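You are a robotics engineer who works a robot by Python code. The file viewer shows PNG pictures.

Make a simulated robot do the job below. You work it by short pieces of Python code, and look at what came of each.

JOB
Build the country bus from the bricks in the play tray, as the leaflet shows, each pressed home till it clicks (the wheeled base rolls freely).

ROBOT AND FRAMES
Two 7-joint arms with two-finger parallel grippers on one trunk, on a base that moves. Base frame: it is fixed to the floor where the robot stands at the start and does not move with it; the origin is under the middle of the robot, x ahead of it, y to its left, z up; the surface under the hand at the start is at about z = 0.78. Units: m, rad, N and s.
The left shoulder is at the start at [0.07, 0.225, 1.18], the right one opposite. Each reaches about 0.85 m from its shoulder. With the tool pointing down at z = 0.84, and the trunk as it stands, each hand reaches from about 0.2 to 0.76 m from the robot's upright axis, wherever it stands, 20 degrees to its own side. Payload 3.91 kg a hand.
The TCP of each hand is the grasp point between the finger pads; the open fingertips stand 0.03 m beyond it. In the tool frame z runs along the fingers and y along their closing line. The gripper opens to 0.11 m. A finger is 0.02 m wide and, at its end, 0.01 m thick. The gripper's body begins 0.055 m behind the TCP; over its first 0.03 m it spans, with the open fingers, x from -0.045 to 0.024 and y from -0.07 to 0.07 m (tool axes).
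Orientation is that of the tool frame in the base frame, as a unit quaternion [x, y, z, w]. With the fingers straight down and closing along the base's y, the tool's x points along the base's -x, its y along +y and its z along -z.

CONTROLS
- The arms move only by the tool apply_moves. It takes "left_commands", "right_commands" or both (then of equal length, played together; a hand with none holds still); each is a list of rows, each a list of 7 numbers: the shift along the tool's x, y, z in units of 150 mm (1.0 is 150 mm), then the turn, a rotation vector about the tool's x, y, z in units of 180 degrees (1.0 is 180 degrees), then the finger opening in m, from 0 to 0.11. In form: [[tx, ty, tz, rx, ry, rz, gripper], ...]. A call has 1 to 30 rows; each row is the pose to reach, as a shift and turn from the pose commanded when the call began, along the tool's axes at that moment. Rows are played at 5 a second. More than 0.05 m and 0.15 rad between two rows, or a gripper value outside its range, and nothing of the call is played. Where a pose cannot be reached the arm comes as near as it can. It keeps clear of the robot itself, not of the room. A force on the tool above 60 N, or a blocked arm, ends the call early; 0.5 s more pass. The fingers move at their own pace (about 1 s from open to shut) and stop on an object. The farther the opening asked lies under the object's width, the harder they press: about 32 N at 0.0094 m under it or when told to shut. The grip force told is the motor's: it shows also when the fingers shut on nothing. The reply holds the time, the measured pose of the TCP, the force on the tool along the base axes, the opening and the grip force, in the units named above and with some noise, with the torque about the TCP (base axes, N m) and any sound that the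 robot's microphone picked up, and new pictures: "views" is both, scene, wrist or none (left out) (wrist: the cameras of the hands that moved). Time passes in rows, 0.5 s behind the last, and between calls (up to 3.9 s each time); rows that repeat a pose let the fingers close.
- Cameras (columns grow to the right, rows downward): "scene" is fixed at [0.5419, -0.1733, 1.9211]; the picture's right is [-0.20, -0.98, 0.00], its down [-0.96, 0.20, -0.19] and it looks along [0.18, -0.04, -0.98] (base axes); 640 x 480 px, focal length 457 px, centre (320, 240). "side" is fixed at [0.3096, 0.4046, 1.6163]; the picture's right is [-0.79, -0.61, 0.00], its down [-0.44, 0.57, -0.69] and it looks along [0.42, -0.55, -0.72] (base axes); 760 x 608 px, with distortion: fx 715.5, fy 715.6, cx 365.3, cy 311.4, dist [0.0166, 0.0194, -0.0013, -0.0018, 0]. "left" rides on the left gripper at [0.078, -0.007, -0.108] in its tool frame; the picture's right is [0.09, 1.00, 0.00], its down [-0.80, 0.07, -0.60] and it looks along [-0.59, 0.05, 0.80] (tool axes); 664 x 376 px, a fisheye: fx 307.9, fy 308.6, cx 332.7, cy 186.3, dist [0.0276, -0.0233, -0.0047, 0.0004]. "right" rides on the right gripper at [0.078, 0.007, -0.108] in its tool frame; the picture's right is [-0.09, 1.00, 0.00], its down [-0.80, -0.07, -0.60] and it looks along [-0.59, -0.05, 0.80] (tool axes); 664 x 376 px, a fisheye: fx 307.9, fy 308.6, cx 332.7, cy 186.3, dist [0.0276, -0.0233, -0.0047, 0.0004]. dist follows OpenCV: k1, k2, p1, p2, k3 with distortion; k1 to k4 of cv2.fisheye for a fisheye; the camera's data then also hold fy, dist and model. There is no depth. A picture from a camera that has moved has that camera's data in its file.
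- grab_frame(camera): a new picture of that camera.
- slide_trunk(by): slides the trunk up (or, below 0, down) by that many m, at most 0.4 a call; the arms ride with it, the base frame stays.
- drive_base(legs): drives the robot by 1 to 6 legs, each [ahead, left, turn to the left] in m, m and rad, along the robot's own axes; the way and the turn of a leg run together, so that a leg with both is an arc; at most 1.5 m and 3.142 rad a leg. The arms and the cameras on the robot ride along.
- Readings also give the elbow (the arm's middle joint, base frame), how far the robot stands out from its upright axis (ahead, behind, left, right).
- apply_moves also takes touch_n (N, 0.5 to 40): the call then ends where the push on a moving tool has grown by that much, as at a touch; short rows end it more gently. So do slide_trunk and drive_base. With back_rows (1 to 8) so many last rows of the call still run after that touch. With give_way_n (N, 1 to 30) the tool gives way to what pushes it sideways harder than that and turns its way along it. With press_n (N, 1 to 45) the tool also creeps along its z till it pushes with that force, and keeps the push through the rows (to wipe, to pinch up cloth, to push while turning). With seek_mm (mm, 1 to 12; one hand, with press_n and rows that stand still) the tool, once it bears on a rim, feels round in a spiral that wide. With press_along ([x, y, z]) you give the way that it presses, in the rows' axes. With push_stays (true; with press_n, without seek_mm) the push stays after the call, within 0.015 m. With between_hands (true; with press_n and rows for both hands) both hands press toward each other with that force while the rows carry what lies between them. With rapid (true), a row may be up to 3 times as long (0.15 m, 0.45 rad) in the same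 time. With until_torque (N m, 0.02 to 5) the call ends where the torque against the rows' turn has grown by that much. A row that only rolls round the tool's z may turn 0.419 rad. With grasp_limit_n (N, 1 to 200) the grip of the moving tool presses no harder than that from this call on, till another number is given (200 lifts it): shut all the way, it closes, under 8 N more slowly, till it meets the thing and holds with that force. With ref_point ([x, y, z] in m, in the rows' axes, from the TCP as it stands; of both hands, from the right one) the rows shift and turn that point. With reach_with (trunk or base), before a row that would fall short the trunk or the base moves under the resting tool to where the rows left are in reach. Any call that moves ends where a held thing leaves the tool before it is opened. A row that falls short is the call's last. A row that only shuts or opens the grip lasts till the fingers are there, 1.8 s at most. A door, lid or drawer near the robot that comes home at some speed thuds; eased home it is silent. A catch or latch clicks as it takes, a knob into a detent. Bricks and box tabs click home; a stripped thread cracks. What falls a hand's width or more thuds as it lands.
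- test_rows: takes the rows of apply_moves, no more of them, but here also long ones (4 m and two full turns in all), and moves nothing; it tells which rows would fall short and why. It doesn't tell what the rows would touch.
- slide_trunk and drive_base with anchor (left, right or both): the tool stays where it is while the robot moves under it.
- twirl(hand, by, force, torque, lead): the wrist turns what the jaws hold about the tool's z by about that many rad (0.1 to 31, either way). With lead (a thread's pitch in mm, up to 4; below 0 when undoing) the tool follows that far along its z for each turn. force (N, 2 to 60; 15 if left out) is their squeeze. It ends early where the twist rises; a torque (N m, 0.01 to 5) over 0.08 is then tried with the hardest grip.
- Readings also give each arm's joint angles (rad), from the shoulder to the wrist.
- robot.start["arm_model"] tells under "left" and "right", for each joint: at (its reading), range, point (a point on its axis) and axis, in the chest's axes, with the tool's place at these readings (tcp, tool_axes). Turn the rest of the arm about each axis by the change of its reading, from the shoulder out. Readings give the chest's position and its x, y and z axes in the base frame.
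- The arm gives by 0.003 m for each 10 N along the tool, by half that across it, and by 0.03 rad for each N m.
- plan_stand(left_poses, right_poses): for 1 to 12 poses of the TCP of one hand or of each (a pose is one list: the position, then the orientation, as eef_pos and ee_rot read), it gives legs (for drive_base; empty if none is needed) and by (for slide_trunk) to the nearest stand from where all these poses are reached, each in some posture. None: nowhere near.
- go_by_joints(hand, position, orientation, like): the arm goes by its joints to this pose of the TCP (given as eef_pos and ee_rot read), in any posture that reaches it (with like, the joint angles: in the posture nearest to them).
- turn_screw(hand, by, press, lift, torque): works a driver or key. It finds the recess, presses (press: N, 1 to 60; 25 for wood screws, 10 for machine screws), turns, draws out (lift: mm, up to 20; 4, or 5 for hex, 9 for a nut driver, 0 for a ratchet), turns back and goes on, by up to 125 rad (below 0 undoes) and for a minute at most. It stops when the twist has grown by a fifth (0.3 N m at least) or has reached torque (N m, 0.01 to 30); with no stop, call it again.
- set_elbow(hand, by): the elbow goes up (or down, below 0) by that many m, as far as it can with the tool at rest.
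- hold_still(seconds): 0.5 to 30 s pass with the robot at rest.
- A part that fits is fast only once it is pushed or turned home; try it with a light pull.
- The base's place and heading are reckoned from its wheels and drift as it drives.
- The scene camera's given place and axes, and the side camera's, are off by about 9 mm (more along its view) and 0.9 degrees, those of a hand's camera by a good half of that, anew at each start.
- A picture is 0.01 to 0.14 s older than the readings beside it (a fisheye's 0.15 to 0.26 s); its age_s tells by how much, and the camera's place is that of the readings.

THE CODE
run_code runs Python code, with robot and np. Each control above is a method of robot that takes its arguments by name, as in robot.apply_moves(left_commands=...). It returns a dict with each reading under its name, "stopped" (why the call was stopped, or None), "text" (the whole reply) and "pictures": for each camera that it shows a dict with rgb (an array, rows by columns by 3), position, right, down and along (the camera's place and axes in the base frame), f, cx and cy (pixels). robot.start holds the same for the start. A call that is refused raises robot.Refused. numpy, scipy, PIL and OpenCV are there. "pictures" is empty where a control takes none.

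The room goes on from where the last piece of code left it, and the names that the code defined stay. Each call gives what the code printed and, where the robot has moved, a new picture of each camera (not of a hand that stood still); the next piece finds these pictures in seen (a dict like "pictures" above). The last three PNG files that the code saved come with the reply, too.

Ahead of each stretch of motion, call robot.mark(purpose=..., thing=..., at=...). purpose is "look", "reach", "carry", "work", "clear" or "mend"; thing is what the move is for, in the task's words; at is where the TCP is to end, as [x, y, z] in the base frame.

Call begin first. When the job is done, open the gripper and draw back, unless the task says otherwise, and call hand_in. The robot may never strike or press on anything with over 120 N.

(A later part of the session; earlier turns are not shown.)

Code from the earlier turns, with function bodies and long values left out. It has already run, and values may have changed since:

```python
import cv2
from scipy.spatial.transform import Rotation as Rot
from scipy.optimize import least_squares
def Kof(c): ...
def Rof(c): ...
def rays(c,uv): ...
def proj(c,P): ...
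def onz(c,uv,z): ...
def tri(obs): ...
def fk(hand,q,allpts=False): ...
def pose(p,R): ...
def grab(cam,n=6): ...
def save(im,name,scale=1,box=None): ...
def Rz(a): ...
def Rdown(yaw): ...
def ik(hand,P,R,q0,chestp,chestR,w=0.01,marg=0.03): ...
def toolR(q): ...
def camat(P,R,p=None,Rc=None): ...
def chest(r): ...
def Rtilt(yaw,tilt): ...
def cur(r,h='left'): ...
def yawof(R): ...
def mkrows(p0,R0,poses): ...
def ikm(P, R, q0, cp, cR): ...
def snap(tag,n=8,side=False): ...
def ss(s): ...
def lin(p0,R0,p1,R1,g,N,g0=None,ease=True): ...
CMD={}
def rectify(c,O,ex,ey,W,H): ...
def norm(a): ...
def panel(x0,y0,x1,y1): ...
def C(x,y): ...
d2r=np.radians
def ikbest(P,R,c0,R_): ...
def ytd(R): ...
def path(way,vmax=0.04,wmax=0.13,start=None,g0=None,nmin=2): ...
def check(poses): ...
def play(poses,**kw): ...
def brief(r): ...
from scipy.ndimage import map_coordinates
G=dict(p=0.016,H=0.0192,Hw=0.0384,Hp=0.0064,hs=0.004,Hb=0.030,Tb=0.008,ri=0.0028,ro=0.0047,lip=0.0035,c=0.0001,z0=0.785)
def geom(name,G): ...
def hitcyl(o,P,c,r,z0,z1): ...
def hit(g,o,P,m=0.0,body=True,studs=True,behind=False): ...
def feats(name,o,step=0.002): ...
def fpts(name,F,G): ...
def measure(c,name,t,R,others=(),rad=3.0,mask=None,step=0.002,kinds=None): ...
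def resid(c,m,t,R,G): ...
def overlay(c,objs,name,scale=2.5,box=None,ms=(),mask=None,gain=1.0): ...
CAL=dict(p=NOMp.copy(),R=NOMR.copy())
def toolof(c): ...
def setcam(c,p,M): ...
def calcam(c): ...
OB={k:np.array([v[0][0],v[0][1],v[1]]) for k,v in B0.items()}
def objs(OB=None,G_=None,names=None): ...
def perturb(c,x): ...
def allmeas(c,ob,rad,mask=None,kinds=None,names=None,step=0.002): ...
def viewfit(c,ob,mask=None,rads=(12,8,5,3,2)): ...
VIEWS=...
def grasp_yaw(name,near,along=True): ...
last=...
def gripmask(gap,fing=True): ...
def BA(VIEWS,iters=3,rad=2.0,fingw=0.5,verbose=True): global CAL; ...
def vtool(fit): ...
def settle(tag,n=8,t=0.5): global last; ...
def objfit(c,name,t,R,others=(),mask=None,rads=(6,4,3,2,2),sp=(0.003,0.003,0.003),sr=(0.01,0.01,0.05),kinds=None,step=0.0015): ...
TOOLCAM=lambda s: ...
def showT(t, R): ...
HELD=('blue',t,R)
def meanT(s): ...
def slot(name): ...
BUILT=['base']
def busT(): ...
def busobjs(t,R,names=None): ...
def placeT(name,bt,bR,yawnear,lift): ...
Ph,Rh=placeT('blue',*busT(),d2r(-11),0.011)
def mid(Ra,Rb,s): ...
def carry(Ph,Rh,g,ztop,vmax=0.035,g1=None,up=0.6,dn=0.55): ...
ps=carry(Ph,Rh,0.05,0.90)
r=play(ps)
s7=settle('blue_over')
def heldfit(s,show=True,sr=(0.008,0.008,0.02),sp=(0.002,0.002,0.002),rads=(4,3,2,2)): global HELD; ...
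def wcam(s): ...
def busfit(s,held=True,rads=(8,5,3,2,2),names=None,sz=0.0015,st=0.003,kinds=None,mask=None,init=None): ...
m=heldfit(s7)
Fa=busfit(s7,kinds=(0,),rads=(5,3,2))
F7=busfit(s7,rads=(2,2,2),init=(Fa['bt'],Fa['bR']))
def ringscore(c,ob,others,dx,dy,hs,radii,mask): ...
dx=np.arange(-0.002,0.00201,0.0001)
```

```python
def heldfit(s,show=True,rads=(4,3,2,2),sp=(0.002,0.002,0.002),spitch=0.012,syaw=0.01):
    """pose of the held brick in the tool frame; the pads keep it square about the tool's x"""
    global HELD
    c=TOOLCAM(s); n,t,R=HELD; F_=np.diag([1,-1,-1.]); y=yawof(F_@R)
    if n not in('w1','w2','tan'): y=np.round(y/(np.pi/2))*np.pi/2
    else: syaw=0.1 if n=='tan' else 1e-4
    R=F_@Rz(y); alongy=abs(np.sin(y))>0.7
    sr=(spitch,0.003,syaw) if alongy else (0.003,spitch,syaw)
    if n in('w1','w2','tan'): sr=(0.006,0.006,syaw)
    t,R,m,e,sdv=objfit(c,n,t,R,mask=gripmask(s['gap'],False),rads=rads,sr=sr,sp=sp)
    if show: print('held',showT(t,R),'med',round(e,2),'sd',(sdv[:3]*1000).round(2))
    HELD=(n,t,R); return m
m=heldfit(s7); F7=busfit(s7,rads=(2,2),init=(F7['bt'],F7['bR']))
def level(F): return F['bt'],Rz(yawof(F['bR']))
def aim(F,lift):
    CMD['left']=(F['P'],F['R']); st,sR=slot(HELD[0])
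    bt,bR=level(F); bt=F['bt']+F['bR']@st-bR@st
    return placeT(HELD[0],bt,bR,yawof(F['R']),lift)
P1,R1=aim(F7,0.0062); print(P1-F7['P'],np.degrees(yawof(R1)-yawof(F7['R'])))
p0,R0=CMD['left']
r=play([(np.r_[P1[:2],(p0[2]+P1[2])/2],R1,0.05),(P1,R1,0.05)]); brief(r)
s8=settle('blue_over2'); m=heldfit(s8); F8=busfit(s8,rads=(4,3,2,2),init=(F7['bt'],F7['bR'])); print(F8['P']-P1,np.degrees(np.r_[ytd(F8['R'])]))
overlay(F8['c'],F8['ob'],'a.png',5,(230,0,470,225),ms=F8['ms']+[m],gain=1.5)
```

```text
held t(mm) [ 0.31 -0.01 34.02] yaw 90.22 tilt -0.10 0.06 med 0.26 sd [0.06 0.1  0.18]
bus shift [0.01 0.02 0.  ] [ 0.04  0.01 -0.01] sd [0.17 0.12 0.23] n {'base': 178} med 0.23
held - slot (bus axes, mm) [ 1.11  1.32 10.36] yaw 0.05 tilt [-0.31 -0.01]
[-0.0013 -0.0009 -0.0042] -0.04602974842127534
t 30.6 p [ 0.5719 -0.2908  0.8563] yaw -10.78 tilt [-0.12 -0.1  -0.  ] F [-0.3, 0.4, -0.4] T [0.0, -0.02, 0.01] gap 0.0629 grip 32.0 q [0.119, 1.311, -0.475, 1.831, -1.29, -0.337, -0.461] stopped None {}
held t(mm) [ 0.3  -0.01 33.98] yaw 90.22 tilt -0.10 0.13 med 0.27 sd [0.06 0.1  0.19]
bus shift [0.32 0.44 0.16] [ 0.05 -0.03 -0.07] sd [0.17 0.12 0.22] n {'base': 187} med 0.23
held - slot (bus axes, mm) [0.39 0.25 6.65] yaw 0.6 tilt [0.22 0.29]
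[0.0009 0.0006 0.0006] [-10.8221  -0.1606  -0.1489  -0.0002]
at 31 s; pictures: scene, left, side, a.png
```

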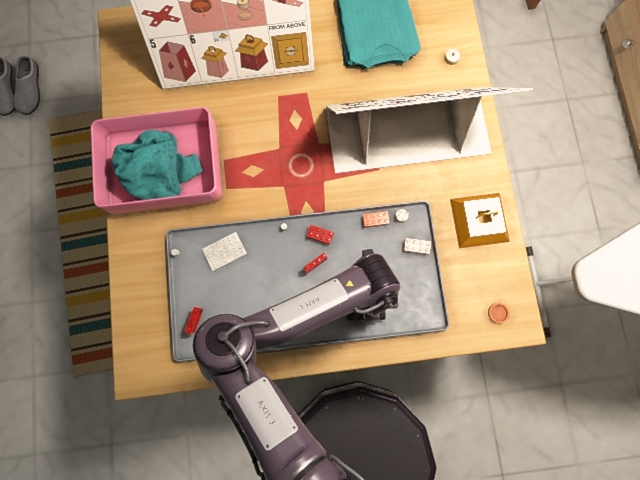

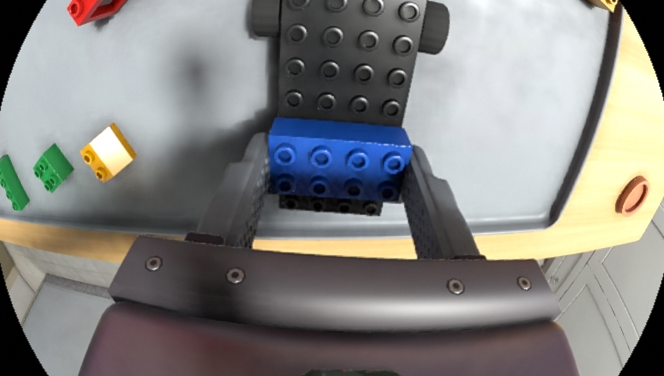

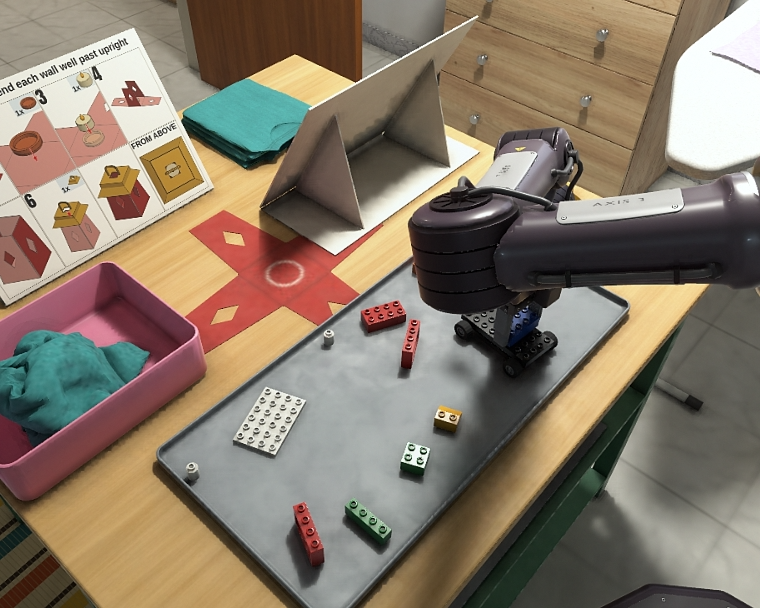

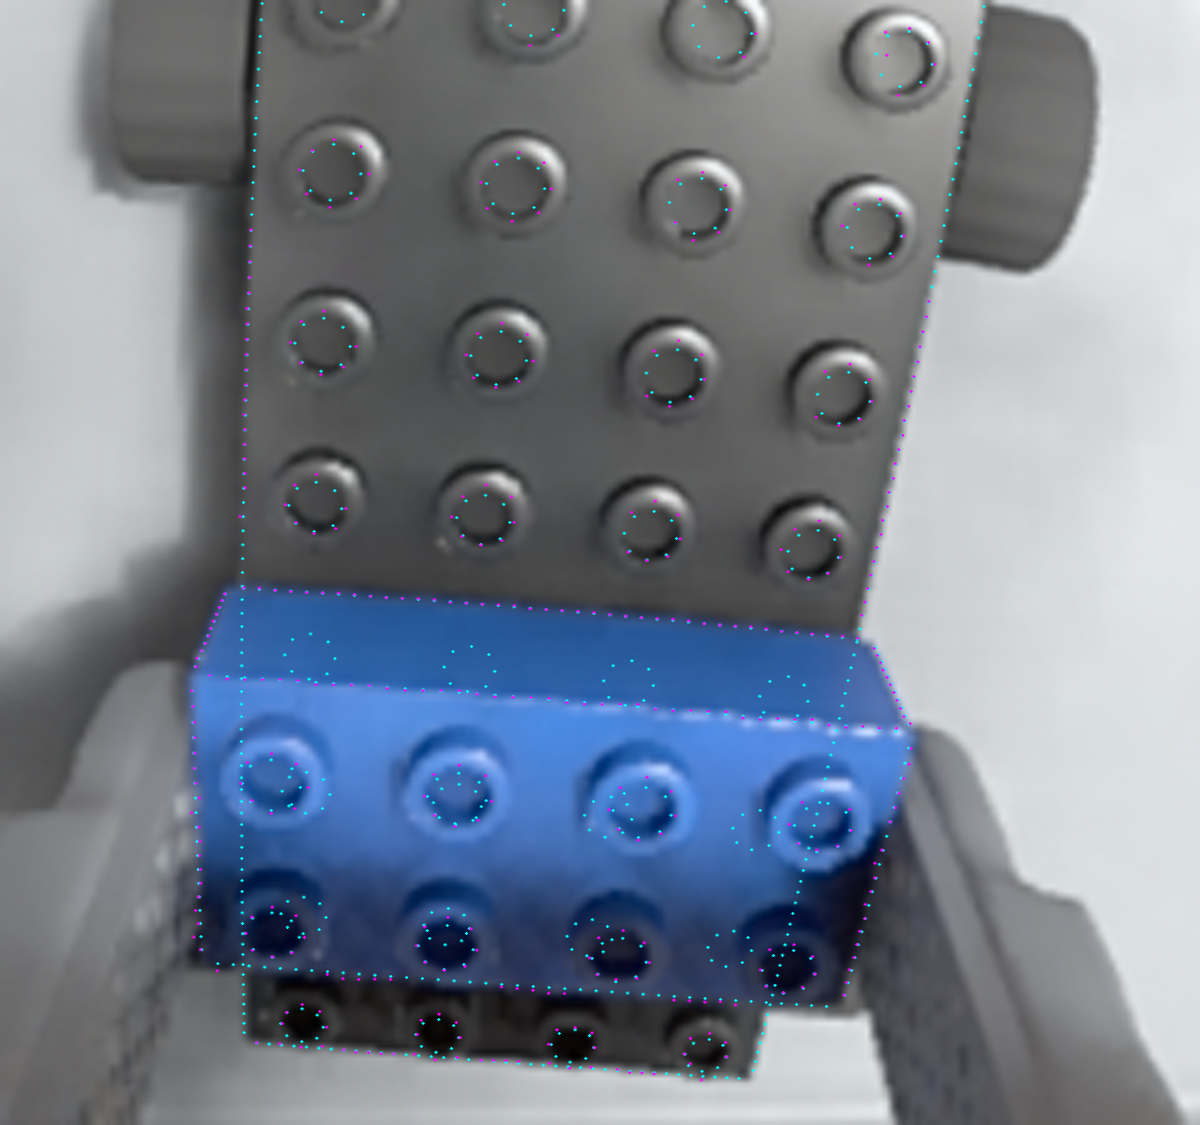

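```python
P1,R1=aim(F8,0.0055); p0,R0=CMD['left']; R1=Rdown((yawof(R1)*0.6+yawof(R0)*0.4))
robot.mark(purpose="work",thing="blue 2x4 brick",at=[float(x) for x in P1-[0,0,0.0055]])
zb=last['left_eef_pos'][2]
r=play([(P1,R1,0.05)]*6,press_n=22); print(r['text']); print('sunk',zb-r['left_eef_pos'][2])
s9=snap('blue_press'); m=heldfit(s9); F9=busfit(s9,rads=(4,3,2,2),init=(F8['bt'],F8['bR']))
overlay(F9['c'],F9['ob'],'a.png',5,(230,0,470,225),ms=F9['ms']+[m],gain=1.5)
```

```text
time: 32.4
left_eef_pos: [0.5706, -0.2905, 0.8541]
left_ee_rot: [0.995, -0.1, 0.004, 0.002]
left_ft_force: [0.4, 3.1, 20.9]
left_mean force: [0.73, 3.39, 20.79]
left_torque: [0.18, 0.22, 0.02]
left_finger_gap: 0.0629
left_gripper_force: 31.7
left_joint angles: [0.122, 1.302, -0.48, 1.82, -1.286, -0.347, -0.482]
left_elbow: [0.5286, -0.0159, 1.1946]
right_eef_pos: [-0.0293, -0.7117, 1.1876]
right_ee_rot: [0.484, 0.875, 0.0, 0.0]
right_ft_force: [1.6, 0.9, 0.2]
right_mean force: [-0.33, -0.28, 0.22]
right_torque: [-0.01, -0.04, 0.01]
right_finger_gap: 0.11
right_gripper_force: 0.0
right_joint angles: [-0.202, 2.225, 0.466, 2.054, -1.41, 0.653, 2.334]
right_elbow: [-0.2803, -0.5535, 1.4628]
left joints allow a turn about the tool's z of: [2.443, -3.491]
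trunk travel left (down, up): [-0.775, 0.165]
robot x, y, heading: [0.0382, -0.2053, -1.013]
stands out: [0.444, 0.265, 0.582, 0.54]
chest position: [0.0404, -0.206, 1.279]
chest axes: [[0.5311, -0.8473, -0.0009], [0.8473, 0.5311, 0.0009], [-0.0003, -0.0012, 1.0]]
sunk 0.0021999999999999797
held t(mm) [ 0.17 -0.   33.93] yaw 90.12 tilt -0.06 0.75 med 0.23 sd [0.06 0.1  0.18]
bus shift [ 0.31 -0.03  0.5 ] [ 0.04  0.04 -0.1 ] sd [0.15 0.11 0.2 ] n {'base': 179} med 0.21
held - slot (bus axes, mm) [0.25 0.41 4.09] yaw -0.07 tilt [0.28 0.26]
at 34 s; pictures: scene, side, a.png
```

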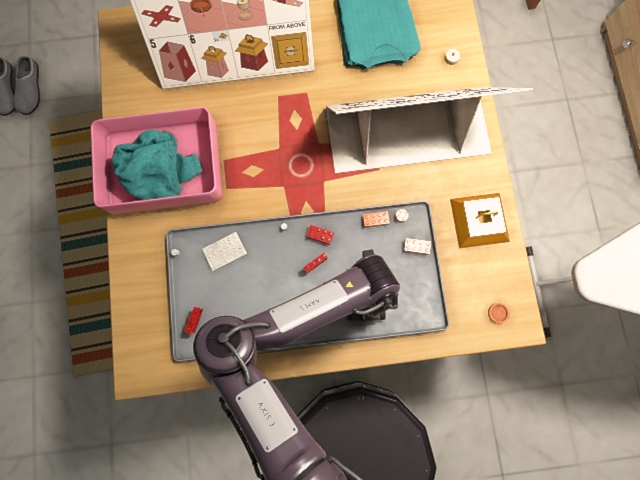

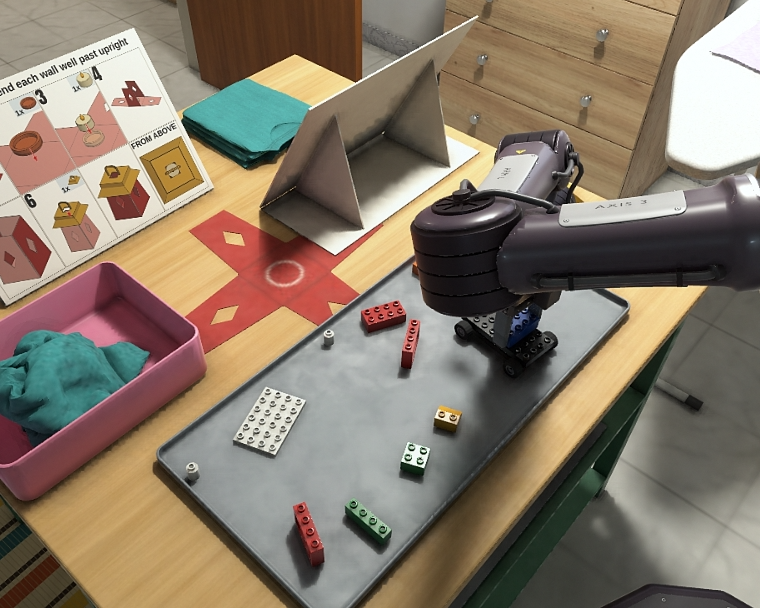

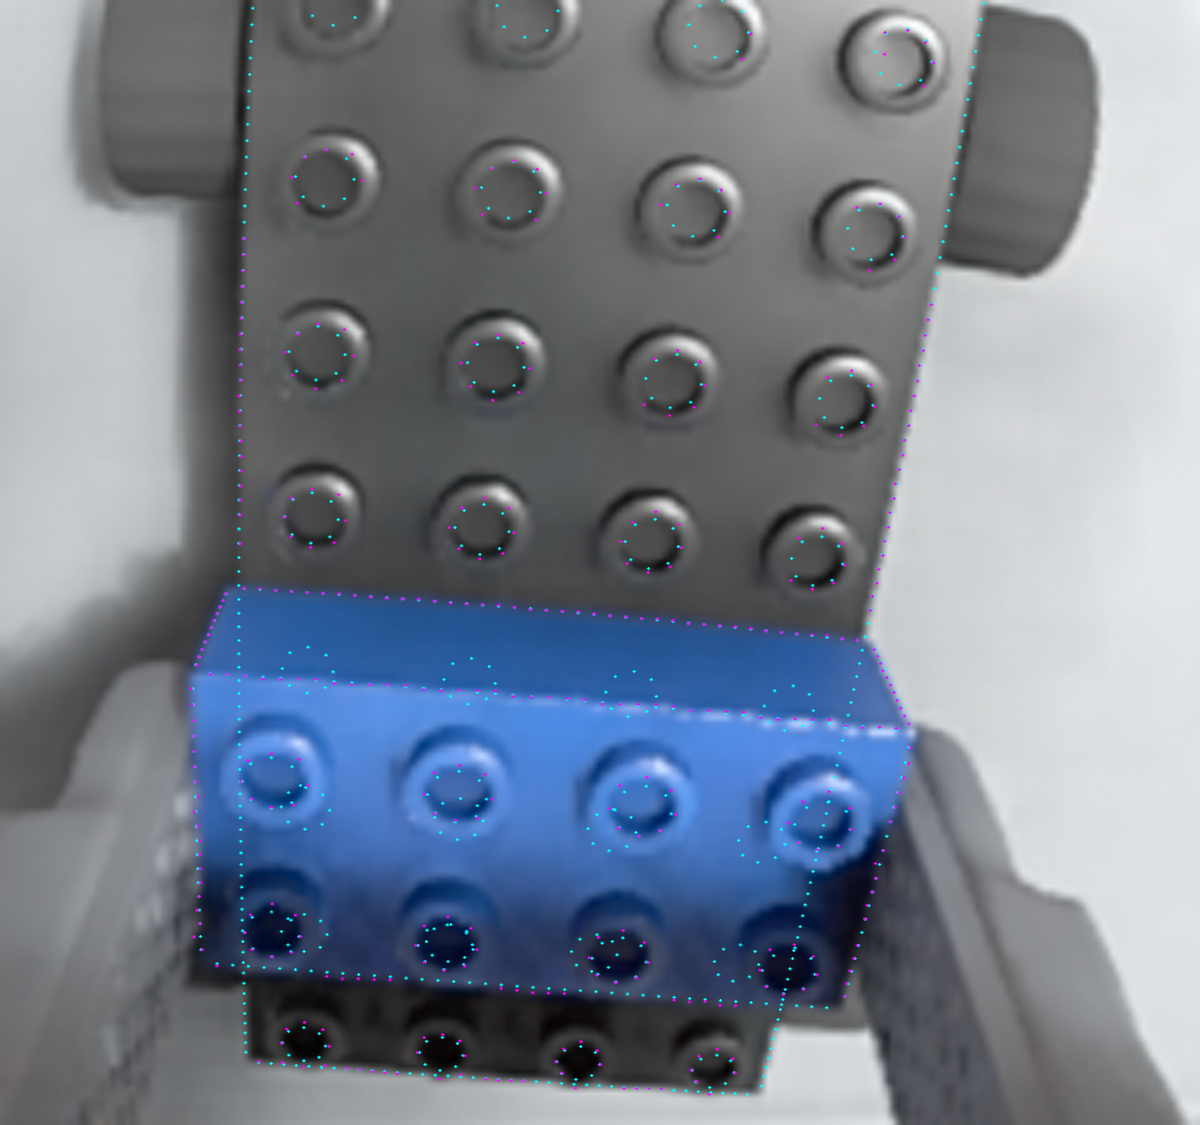

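```python
s10=settle('blue_rest'); brief(last); print(last['left_mean force']); m=heldfit(s10); F10=busfit(s10,rads=(3,2,2),init=(F9['bt'],F9['bR']))
c,_=grab('side',6); save(c['rgb'],'a.png',10,(445,280,575,390))
```

```text
t 34.9 p [ 0.5705 -0.2906  0.854 ] yaw -11.48 tilt [-0.06  0.58  0.  ] F [0.8, 2.5, 22.3] T [0.44, 0.07, -0.07] gap 0.0629 grip 31.3 q [0.122, 1.302, -0.48, 1.82, -1.286, -0.351, -0.48] stopped None {}
[0.67, 2.69, 20.18]
held t(mm) [ 0.17  0.   33.9 ] yaw 90.12 tilt -0.06 0.78 med 0.24 sd [0.06 0.1  0.18]
bus shift [-0.16 -0.09 -0.53] [0.07 0.04 0.08] sd [0.15 0.11 0.2 ] n {'base': 175} med 0.2
held - slot (bus axes, mm) [0.31 0.41 4.06] yaw -0.1 tilt [0.27 0.2 ]
at 39 s; pictures: scene, side, a.png
```

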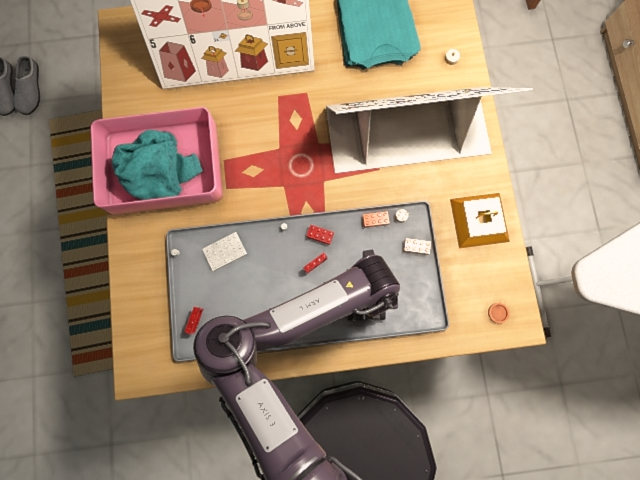

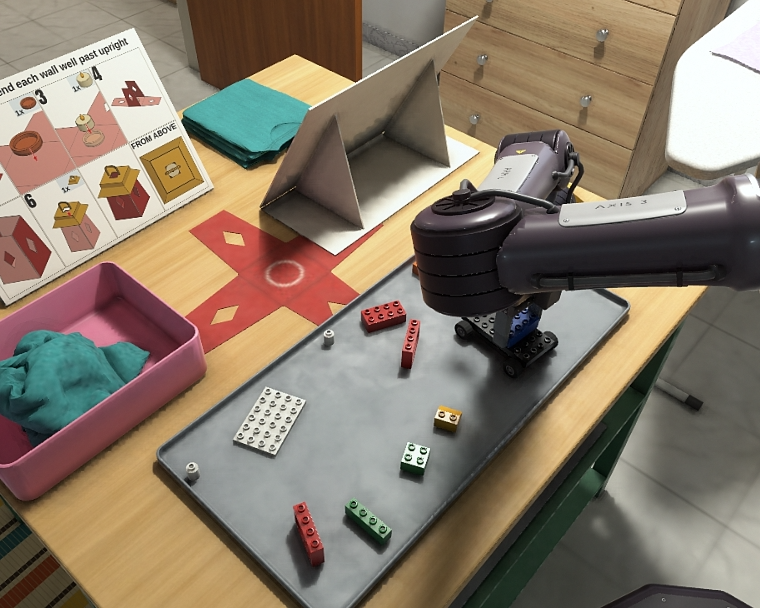

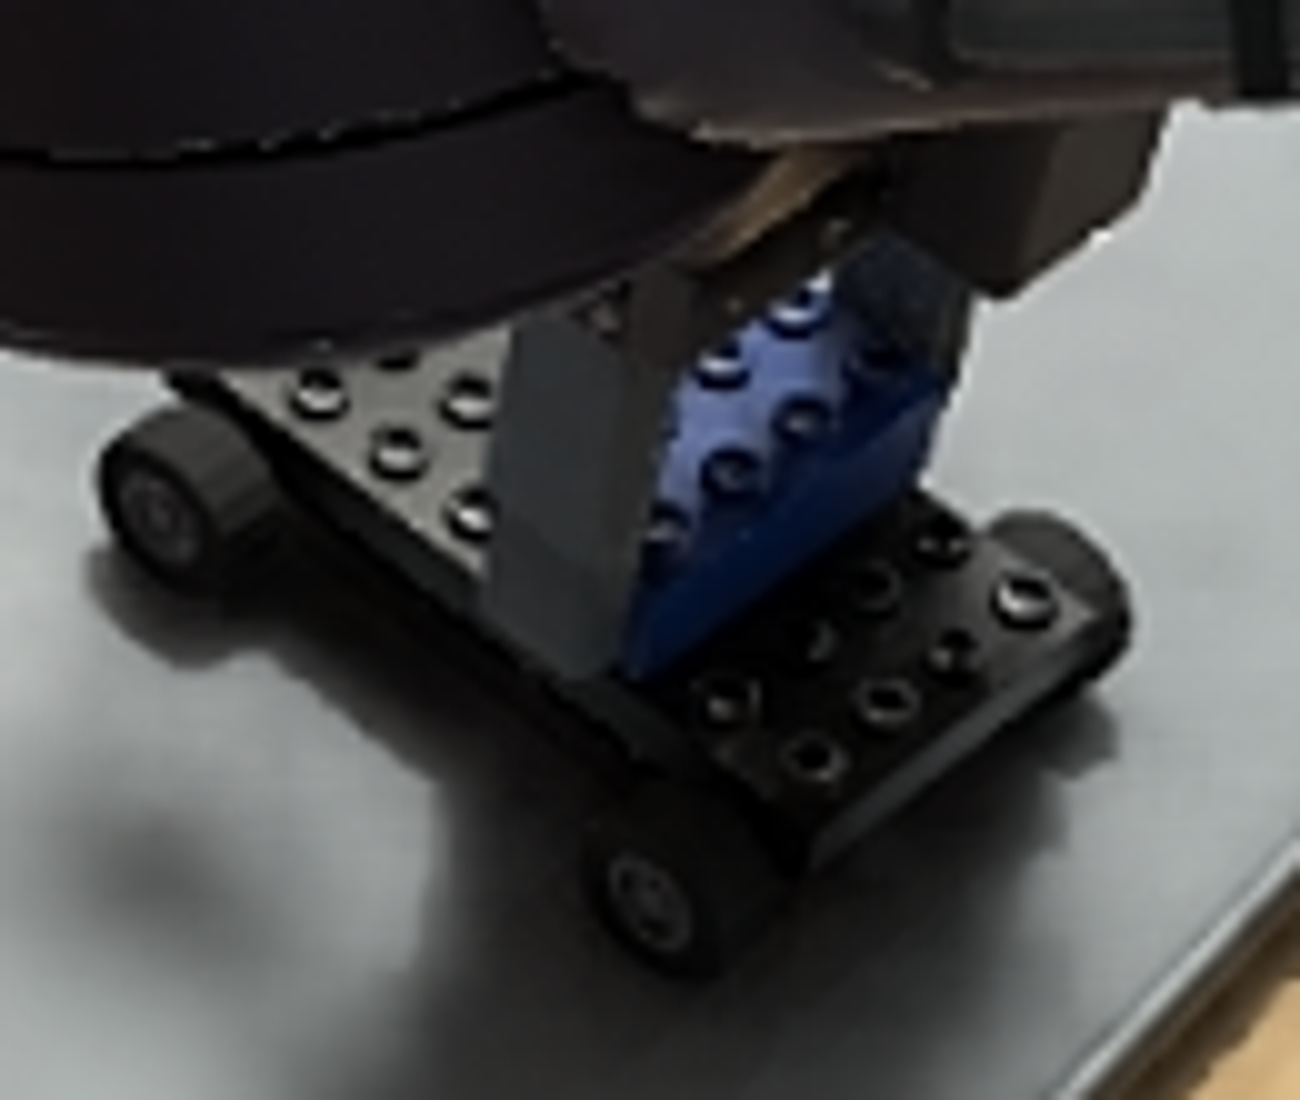

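```python
zb=last['left_eef_pos'][2]
def still(n,g=None): return [(CMD['left'][0],CMD['left'][1],CMD['g'] if g is None else g)]*n
r=play(still(6),press_n=38); print(r['text']); print('sunk',zb-r['left_eef_pos'][2])
s9=snap('blue_press'); m=heldfit(s9); F9=busfit(s9,rads=(6,4,3,2,2),init=(F8['bt'],F8['bR']))
overlay(F9['c'],F9['ob'],'a.png',5,(230,0,470,225),ms=F9['ms']+[m],gain=1.5)
```

```text
time: 40.6
left_eef_pos: [0.5724, -0.2925, 0.8515]
left_ee_rot: [0.995, -0.099, 0.01, 0.0]
left_ft_force: [0.0, 4.5, 35.4]
left_mean force: [0.84, 4.58, 33.72]
left_torque: [0.16, -0.03, 0.0]
left_finger_gap: 0.0631
left_gripper_force: 32.0
left_joint angles: [0.129, 1.29, -0.487, 1.808, -1.283, -0.37, -0.489]
left_elbow: [0.525, -0.0165, 1.1902]
right_eef_pos: [-0.0311, -0.7115, 1.189]
right_ee_rot: [0.484, 0.875, 0.001, 0.001]
right_ft_force: [0.5, -0.2, 0.6]
right_mean force: [0.13, 0.01, -0.11]
right_torque: [0.01, 0.0, 0.0]
right_finger_gap: 0.11
right_gripper_force: 0.1
right_joint angles: [-0.204, 2.227, 0.466, 2.053, -1.408, 0.654, 2.334]
right_elbow: [-0.2803, -0.5535, 1.4628]
left joints allow a turn about the tool's z of: [2.443, -3.491]
trunk travel left (down, up): [-0.775, 0.165]
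robot x, y, heading: [0.0382, -0.2053, -1.013]
stands out: [0.443, 0.265, 0.58, 0.541]
chest position: [0.0384, -0.2054, 1.2801]
chest axes: [[0.5311, -0.8473, 0.0004], [0.8473, 0.5311, 0.002], [-0.002, -0.0007, 1.0]]
sunk 0.0024999999999999467
held t(mm) [ 0.18 -0.03 32.17] yaw 90.02 tilt -0.04 1.42 med 0.25 sd [0.06 0.1  0.18]
bus shift [ 1.53 -1.   -0.67] [0.06 0.03 0.  ] sd [0.15 0.11 0.2 ] n {'base': 183} med 0.22
held - slot (bus axes, mm) [0.59 0.41 4.24] yaw -0.17 tilt [0.11 0.2 ]
at 41 s; pictures: scene, side, a.png
```

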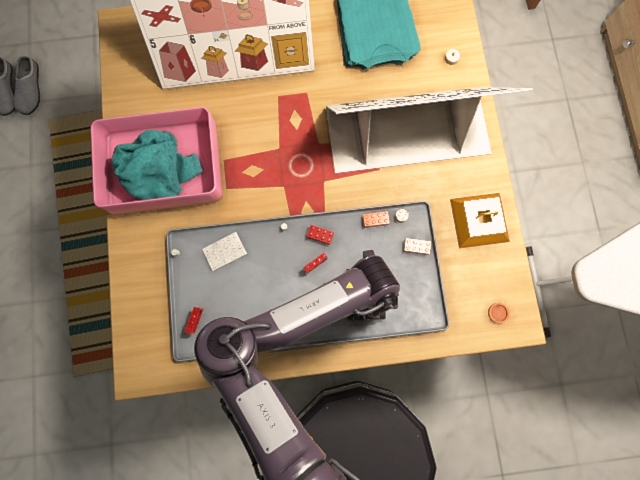

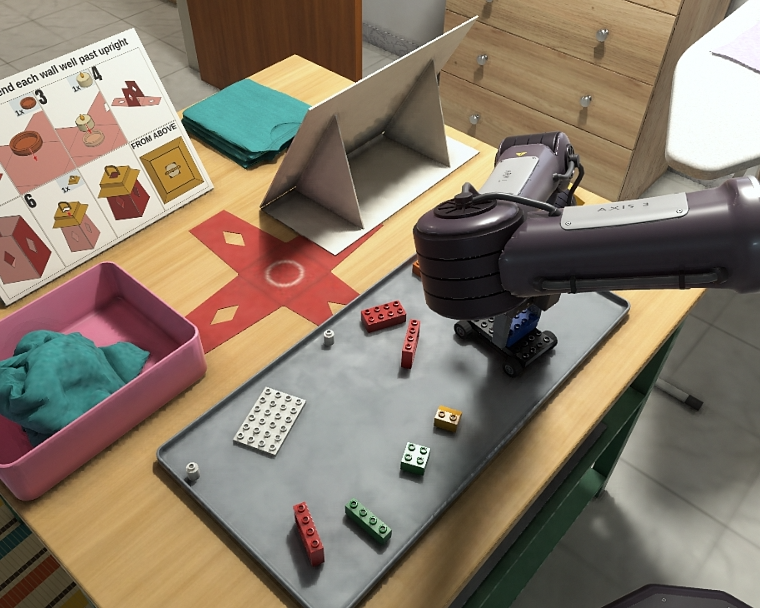

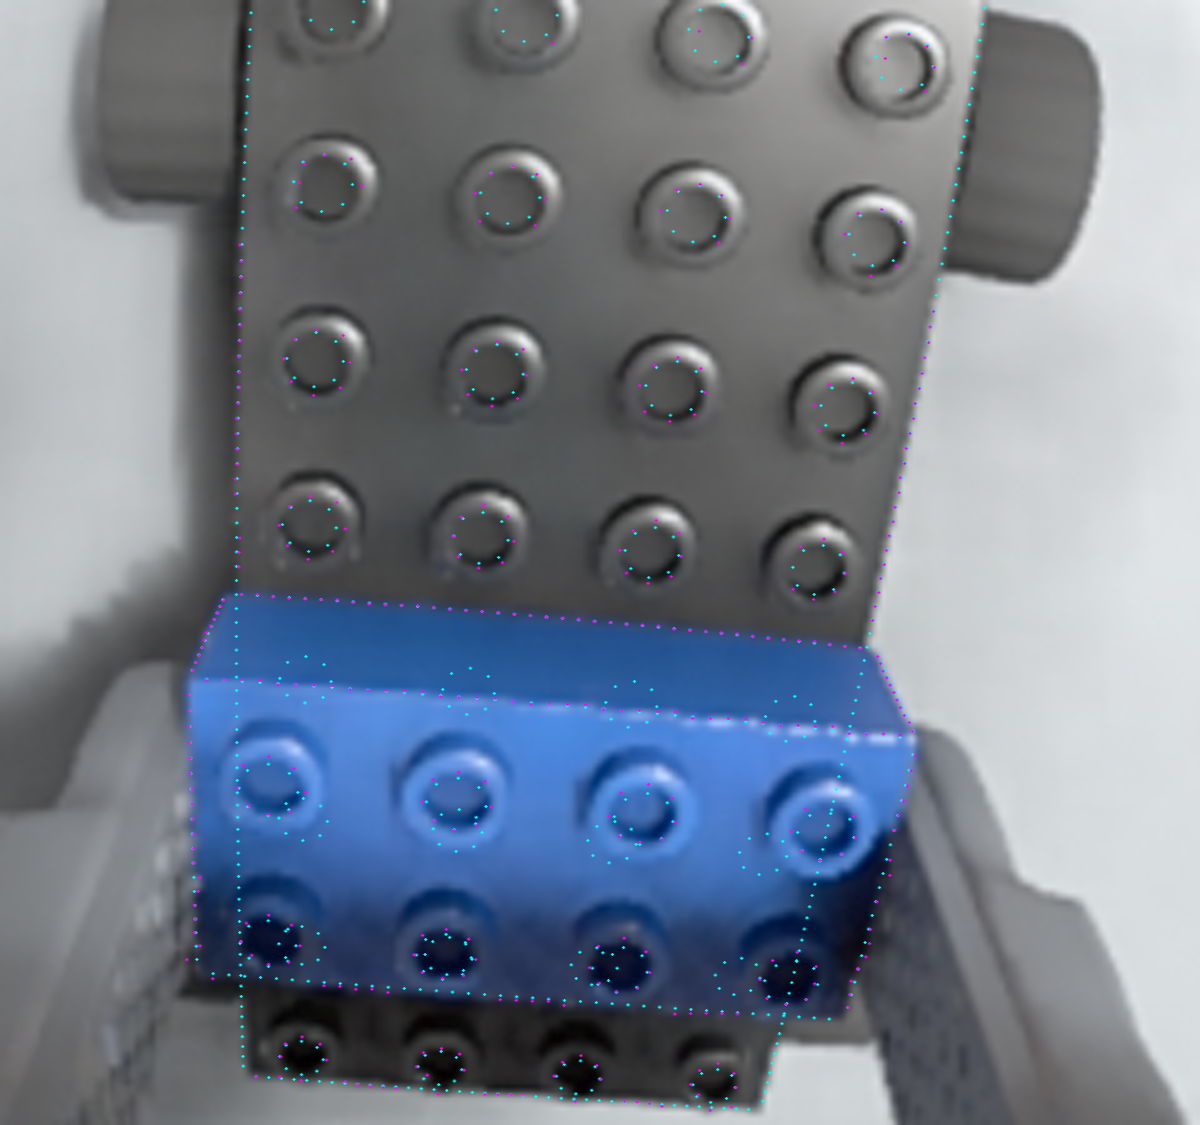

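```python
robot.mark(purpose="mend",thing="blue 2x4 brick",at=[0.571,-0.291,0.854])
p0,R0=CMD['left']
r=play([(p0+[0,0,z],R0,0.05) for z in (0.005,0.010,0.013)]); brief(r)
s11=settle('blue_up'); brief(last); m=heldfit(s11,spitch=0.03); F11=busfit(s11,rads=(5,3,2,2),init=(F9['bt'],F9['bR']))
overlay(F11['c'],F11['ob'],'a.png',5,(230,0,470,225),ms=F11['ms']+[m],gain=1.5)
```

```text
t 41.5 p [ 0.5715 -0.2915  0.8505] yaw -11.36 tilt [ 0.15  0.33 -0.  ] F [0.5, 1.8, 6.6] T [-0.01, -0.05, 0.04] gap 0.0625 grip 32.0 q [0.124, 1.299, -0.485, 1.822, -1.286, -0.358, -0.476] stopped None {}
t 42.0 p [ 0.5712 -0.2914  0.8505] yaw -11.36 tilt [ 0.15  0.33 -0.  ] F [-0.2, -0.3, 5.0] T [-0.02, -0.05, 0.0] gap 0.0625 grip 32.4 q [0.124, 1.299, -0.485, 1.822, -1.285, -0.358, -0.476] stopped None {}
held t(mm) [ 0.14 -0.02 31.21] yaw 90.04 tilt -0.05 1.65 med 0.22 sd [0.05 0.09 0.17]
bus shift [-1.77  0.47  0.93] [ 0.04 -0.01  0.05] sd [0.16 0.11 0.2 ] n {'base': 182} med 0.24
held - slot (bus axes, mm) [0.72 0.4  4.32] yaw -0.25 tilt [0.12 1.27]
at 42 s; pictures: scene, side, a.png
```

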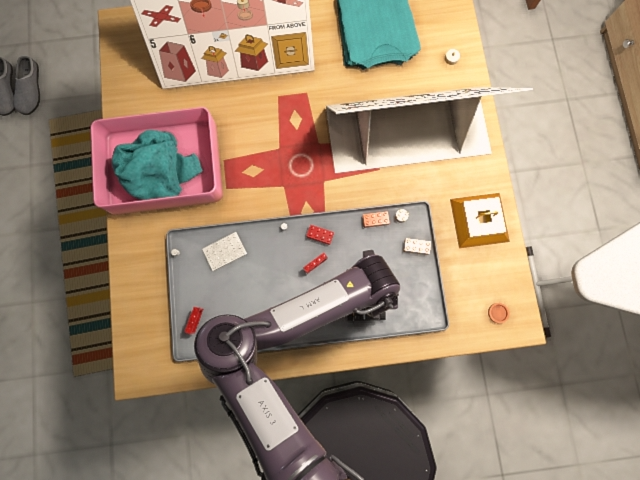

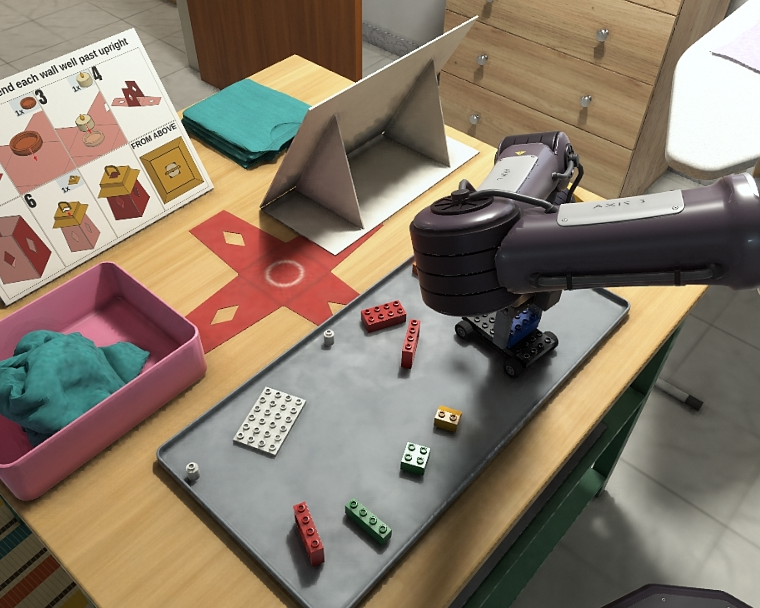

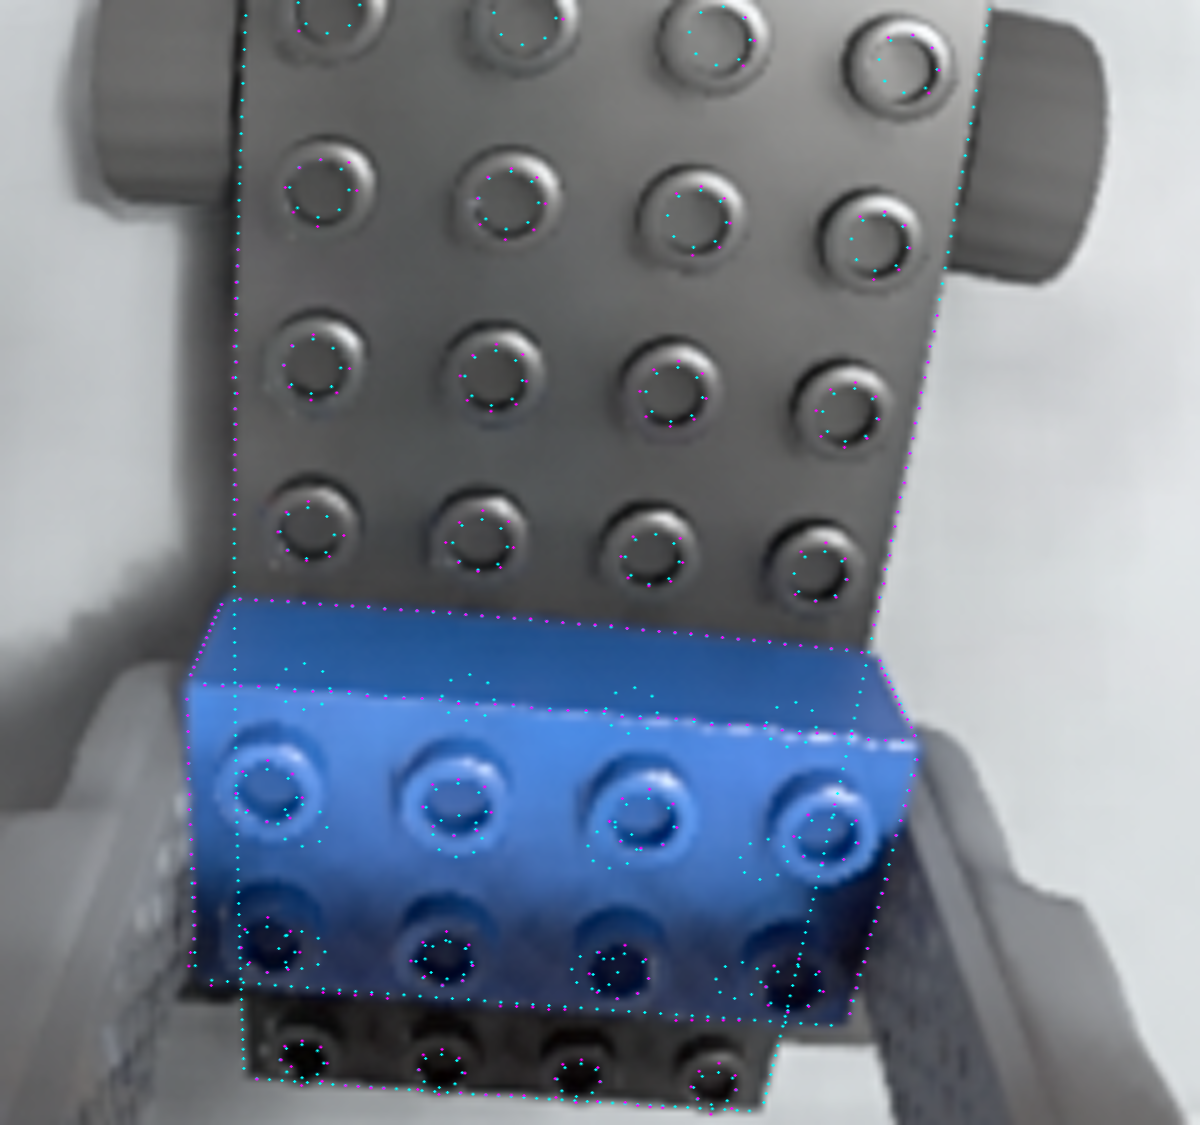

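```python
def aimfull(F,lift,off=(0,0),dyaw=0.0):
    """tool pose that holds the brick level and 'lift' above its slot, allowing for its lean in the fingers"""
    n=HELD[0]; st,sR=slot(n); bRl=Rz(yawof(F['bR'])); W=F['bt']+F['bR']@st+bRl@np.array([off[0],off[1],lift])
    Rb=F['R']@HELD[2]; per={'slope':2*np.pi,'g22':np.pi/2,'tan':np.pi/2}.get(n,np.pi)
    yb=yawof(Rb); y=yb+(yawof(bRl@sR)-yb+per/2)%per-per/2+dyaw
    if n in('w1','w2'): y=yb
    R=Rz(y)@HELD[2].T; return W-R@HELD[1],R
P1,R1=aimfull(F11,0.0060,off=(-0.0002,-0.0001))
CMD['left']=(F11['P']-[0.0002,0.0003,0.0019],Rdown(yawof(F11['R']))@Rot.from_rotvec([d2r(0.1),d2r(0.2),0]).as_matrix())
p0,R0=CMD['left']; print(P1-p0,np.degrees(np.r_[ytd(R1)]))
r=play([(np.r_[p0[:2],P1[2]],R0,0.05),(P1,R1,0.05)]); brief(r)
s12=settle('blue_up2'); m=heldfit(s12,spitch=0.03); F12=busfit(s12,rads=(5,3,2,2),init=(F11['bt'],F11['bR']))
```

```text
[-0.0015  0.0002  0.0036] [-11.1964  -0.0467   1.6511   0.0007]
t 43.5 p [ 0.57   -0.2904  0.8515] yaw -11.02 tilt [ 0.05  1.72 -0.  ] F [0.1, -0.7, -0.8] T [0.03, -0.02, -0.01] gap 0.0625 grip 32.1 q [0.108, 1.312, -0.485, 1.852, -1.265, -0.377, -0.45] stopped None {}
held t(mm) [ 0.15 -0.01 31.18] yaw 90.03 tilt -0.04 1.71 med 0.23 sd [0.05 0.09 0.17]
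bus shift [ 0.14  0.22 -0.71] [ 0.03  0.02 -0.1 ] sd [0.15 0.12 0.21] n {'base': 179} med 0.22
held - slot (bus axes, mm) [-0.44  0.9   4.76] yaw 0.3 tilt [ 0.17 -0.07]
at 44 s; pictures: scene, side
```

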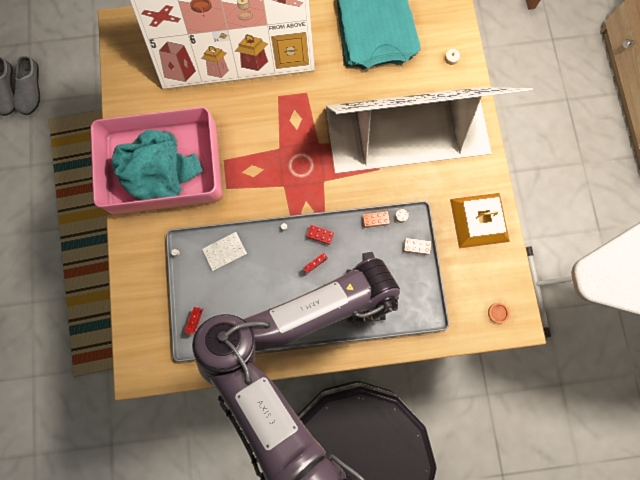

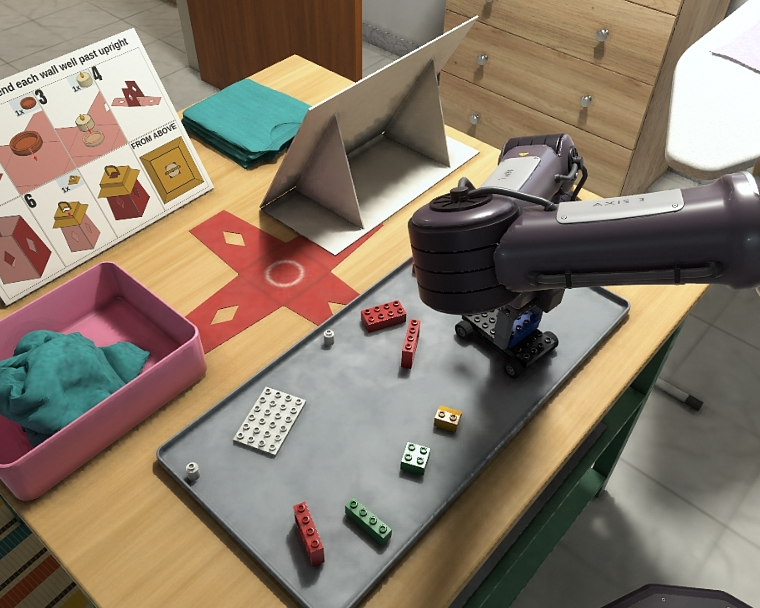

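```python
P1,R1=aimfull(F12,0.0052,off=(-0.0001,-0.0001),dyaw=d2r(0.15)); CMD['left']=(F12['P'],F12['R'])
r=play([(P1,R1,0.05)]); brief(r)
s13=settle('blue_up3'); m=heldfit(s13,spitch=0.03); F13=busfit(s13,rads=(5,3,2,2),init=(F12['bt'],F12['bR']))
```

```text
t 44.4 p [ 0.5696 -0.2912  0.8514] yaw -11.59 tilt [-0.29  1.64  0.  ] F [-0.3, -0.2, 0.3] T [0.02, -0.01, -0.04] gap 0.0625 grip 31.7 q [0.101, 1.319, -0.483, 1.852, -1.251, -0.367, -0.466] stopped None {}
held t(mm) [ 0.15 -0.02 31.2 ] yaw 90.03 tilt -0.04 1.70 med 0.24 sd [0.05 0.09 0.17]
bus shift [-0.04 -0.75  0.2 ] [ 0.02  0.   -0.13] sd [0.15 0.11 0.2 ] n {'base': 177} med 0.22
held - slot (bus axes, mm) [0.51 0.31 5.05] yaw -0.1 tilt [ 0.64 -0.03]
at 45 s; pictures: scene, side
```

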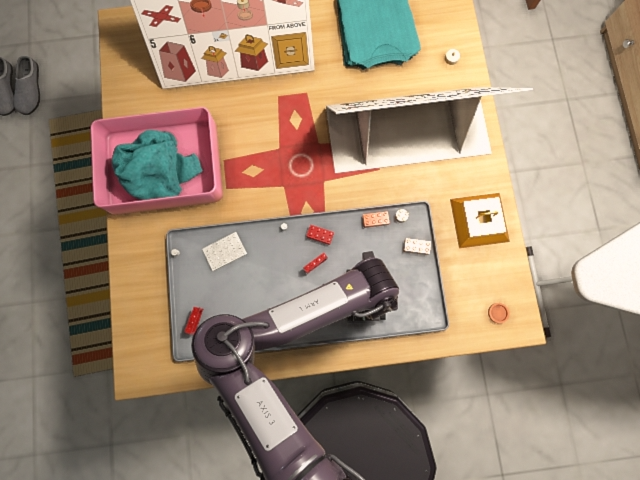

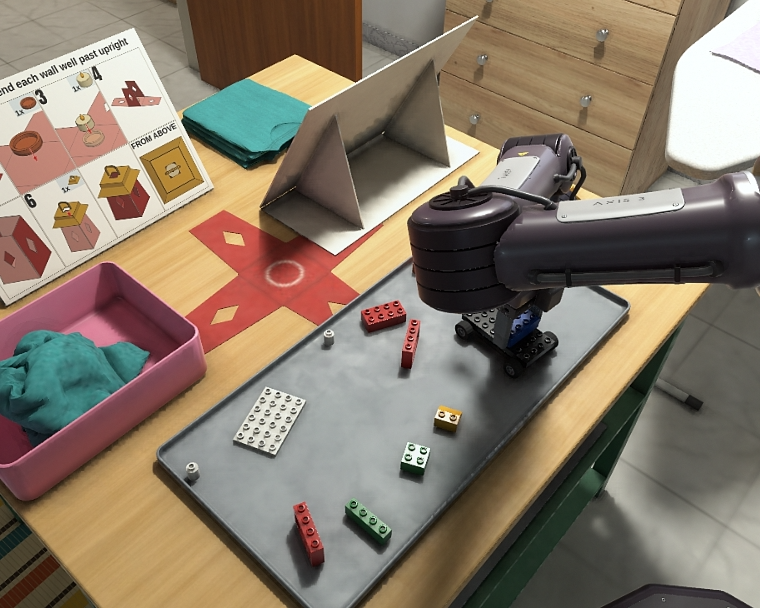

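```python
robot.mark(purpose="work",thing="blue 2x4 brick",at=[0.57,-0.291,0.846])
zb=last['left_eef_pos'][2]
r=play(still(5),press_n=30,seek_mm=2); print(r['text']); print('sunk',zb-r['left_eef_pos'][2])
s9=snap('blue_press'); m=heldfit(s9,spitch=0.03); F9=busfit(s9,rads=(6,4,3,2,2),init=(F13['bt'],F13['bR']))
overlay(F9['c'],F9['ob'],'a.png',5,(230,0,470,225),ms=F9['ms']+[m],gain=1.5)
```

```text
time: 61.9
left_eef_pos: [0.5705, -0.2913, 0.8517]
left_ee_rot: [0.994, -0.11, 0.015, 0.004]
left_ft_force: [0.3, -1.7, 8.5]
left_mean force: [-0.04, -0.05, 7.75]
left_torque: [0.13, 0.07, 0.02]
left_finger_gap: 0.0625
left_gripper_force: 32.0
left_joint angles: [0.106, 1.326, -0.496, 1.85, -1.243, -0.367, -0.485]
left_elbow: [0.526, -0.0143, 1.1997]
right_eef_pos: [-0.0289, -0.7113, 1.1886]
right_ee_rot: [0.485, 0.875, 0.001, 0.0]
right_ft_force: [-0.2, 0.0, -0.5]
right_mean force: [-0.03, 0.02, 0.01]
right_torque: [-0.01, -0.01, -0.01]
right_finger_gap: 0.11
right_gripper_force: 0.0
right_joint angles: [-0.195, 2.224, 0.466, 2.058, -1.414, 0.654, 2.334]
right_elbow: [-0.2831, -0.5526, 1.4631]
left joints allow a turn about the tool's z of: [2.443, -3.491]
the left tool went since the first touch: [0.0, 0.0014, 0.0]
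trunk travel left (down, up): [-0.775, 0.165]
robot x, y, heading: [0.0382, -0.2054, -1.013]
stands out: [0.445, 0.265, 0.584, 0.54]
chest position: [0.0425, -0.2073, 1.2797]
chest axes: [[0.5308, -0.8475, -0.0025], [0.8475, 0.5308, 0.0004], [0.001, -0.0024, 1.0]]
sunk -0.00040000000000006697
held t(mm) [ 0.12 -0.01 31.22] yaw 90.05 tilt -0.04 1.76 med 0.24 sd [0.05 0.1  0.17]
bus shift [-2.27  0.92 -0.02] [ 0.04  0.07 -1.56] sd [0.15 0.11 0.2 ] n {'base': 184} med 0.25
held - slot (bus axes, mm) [3.03 0.63 4.48] yaw 0.34 tilt [ 0.5  -0.13]
at 62 s; pictures: scene, side, a.png
```

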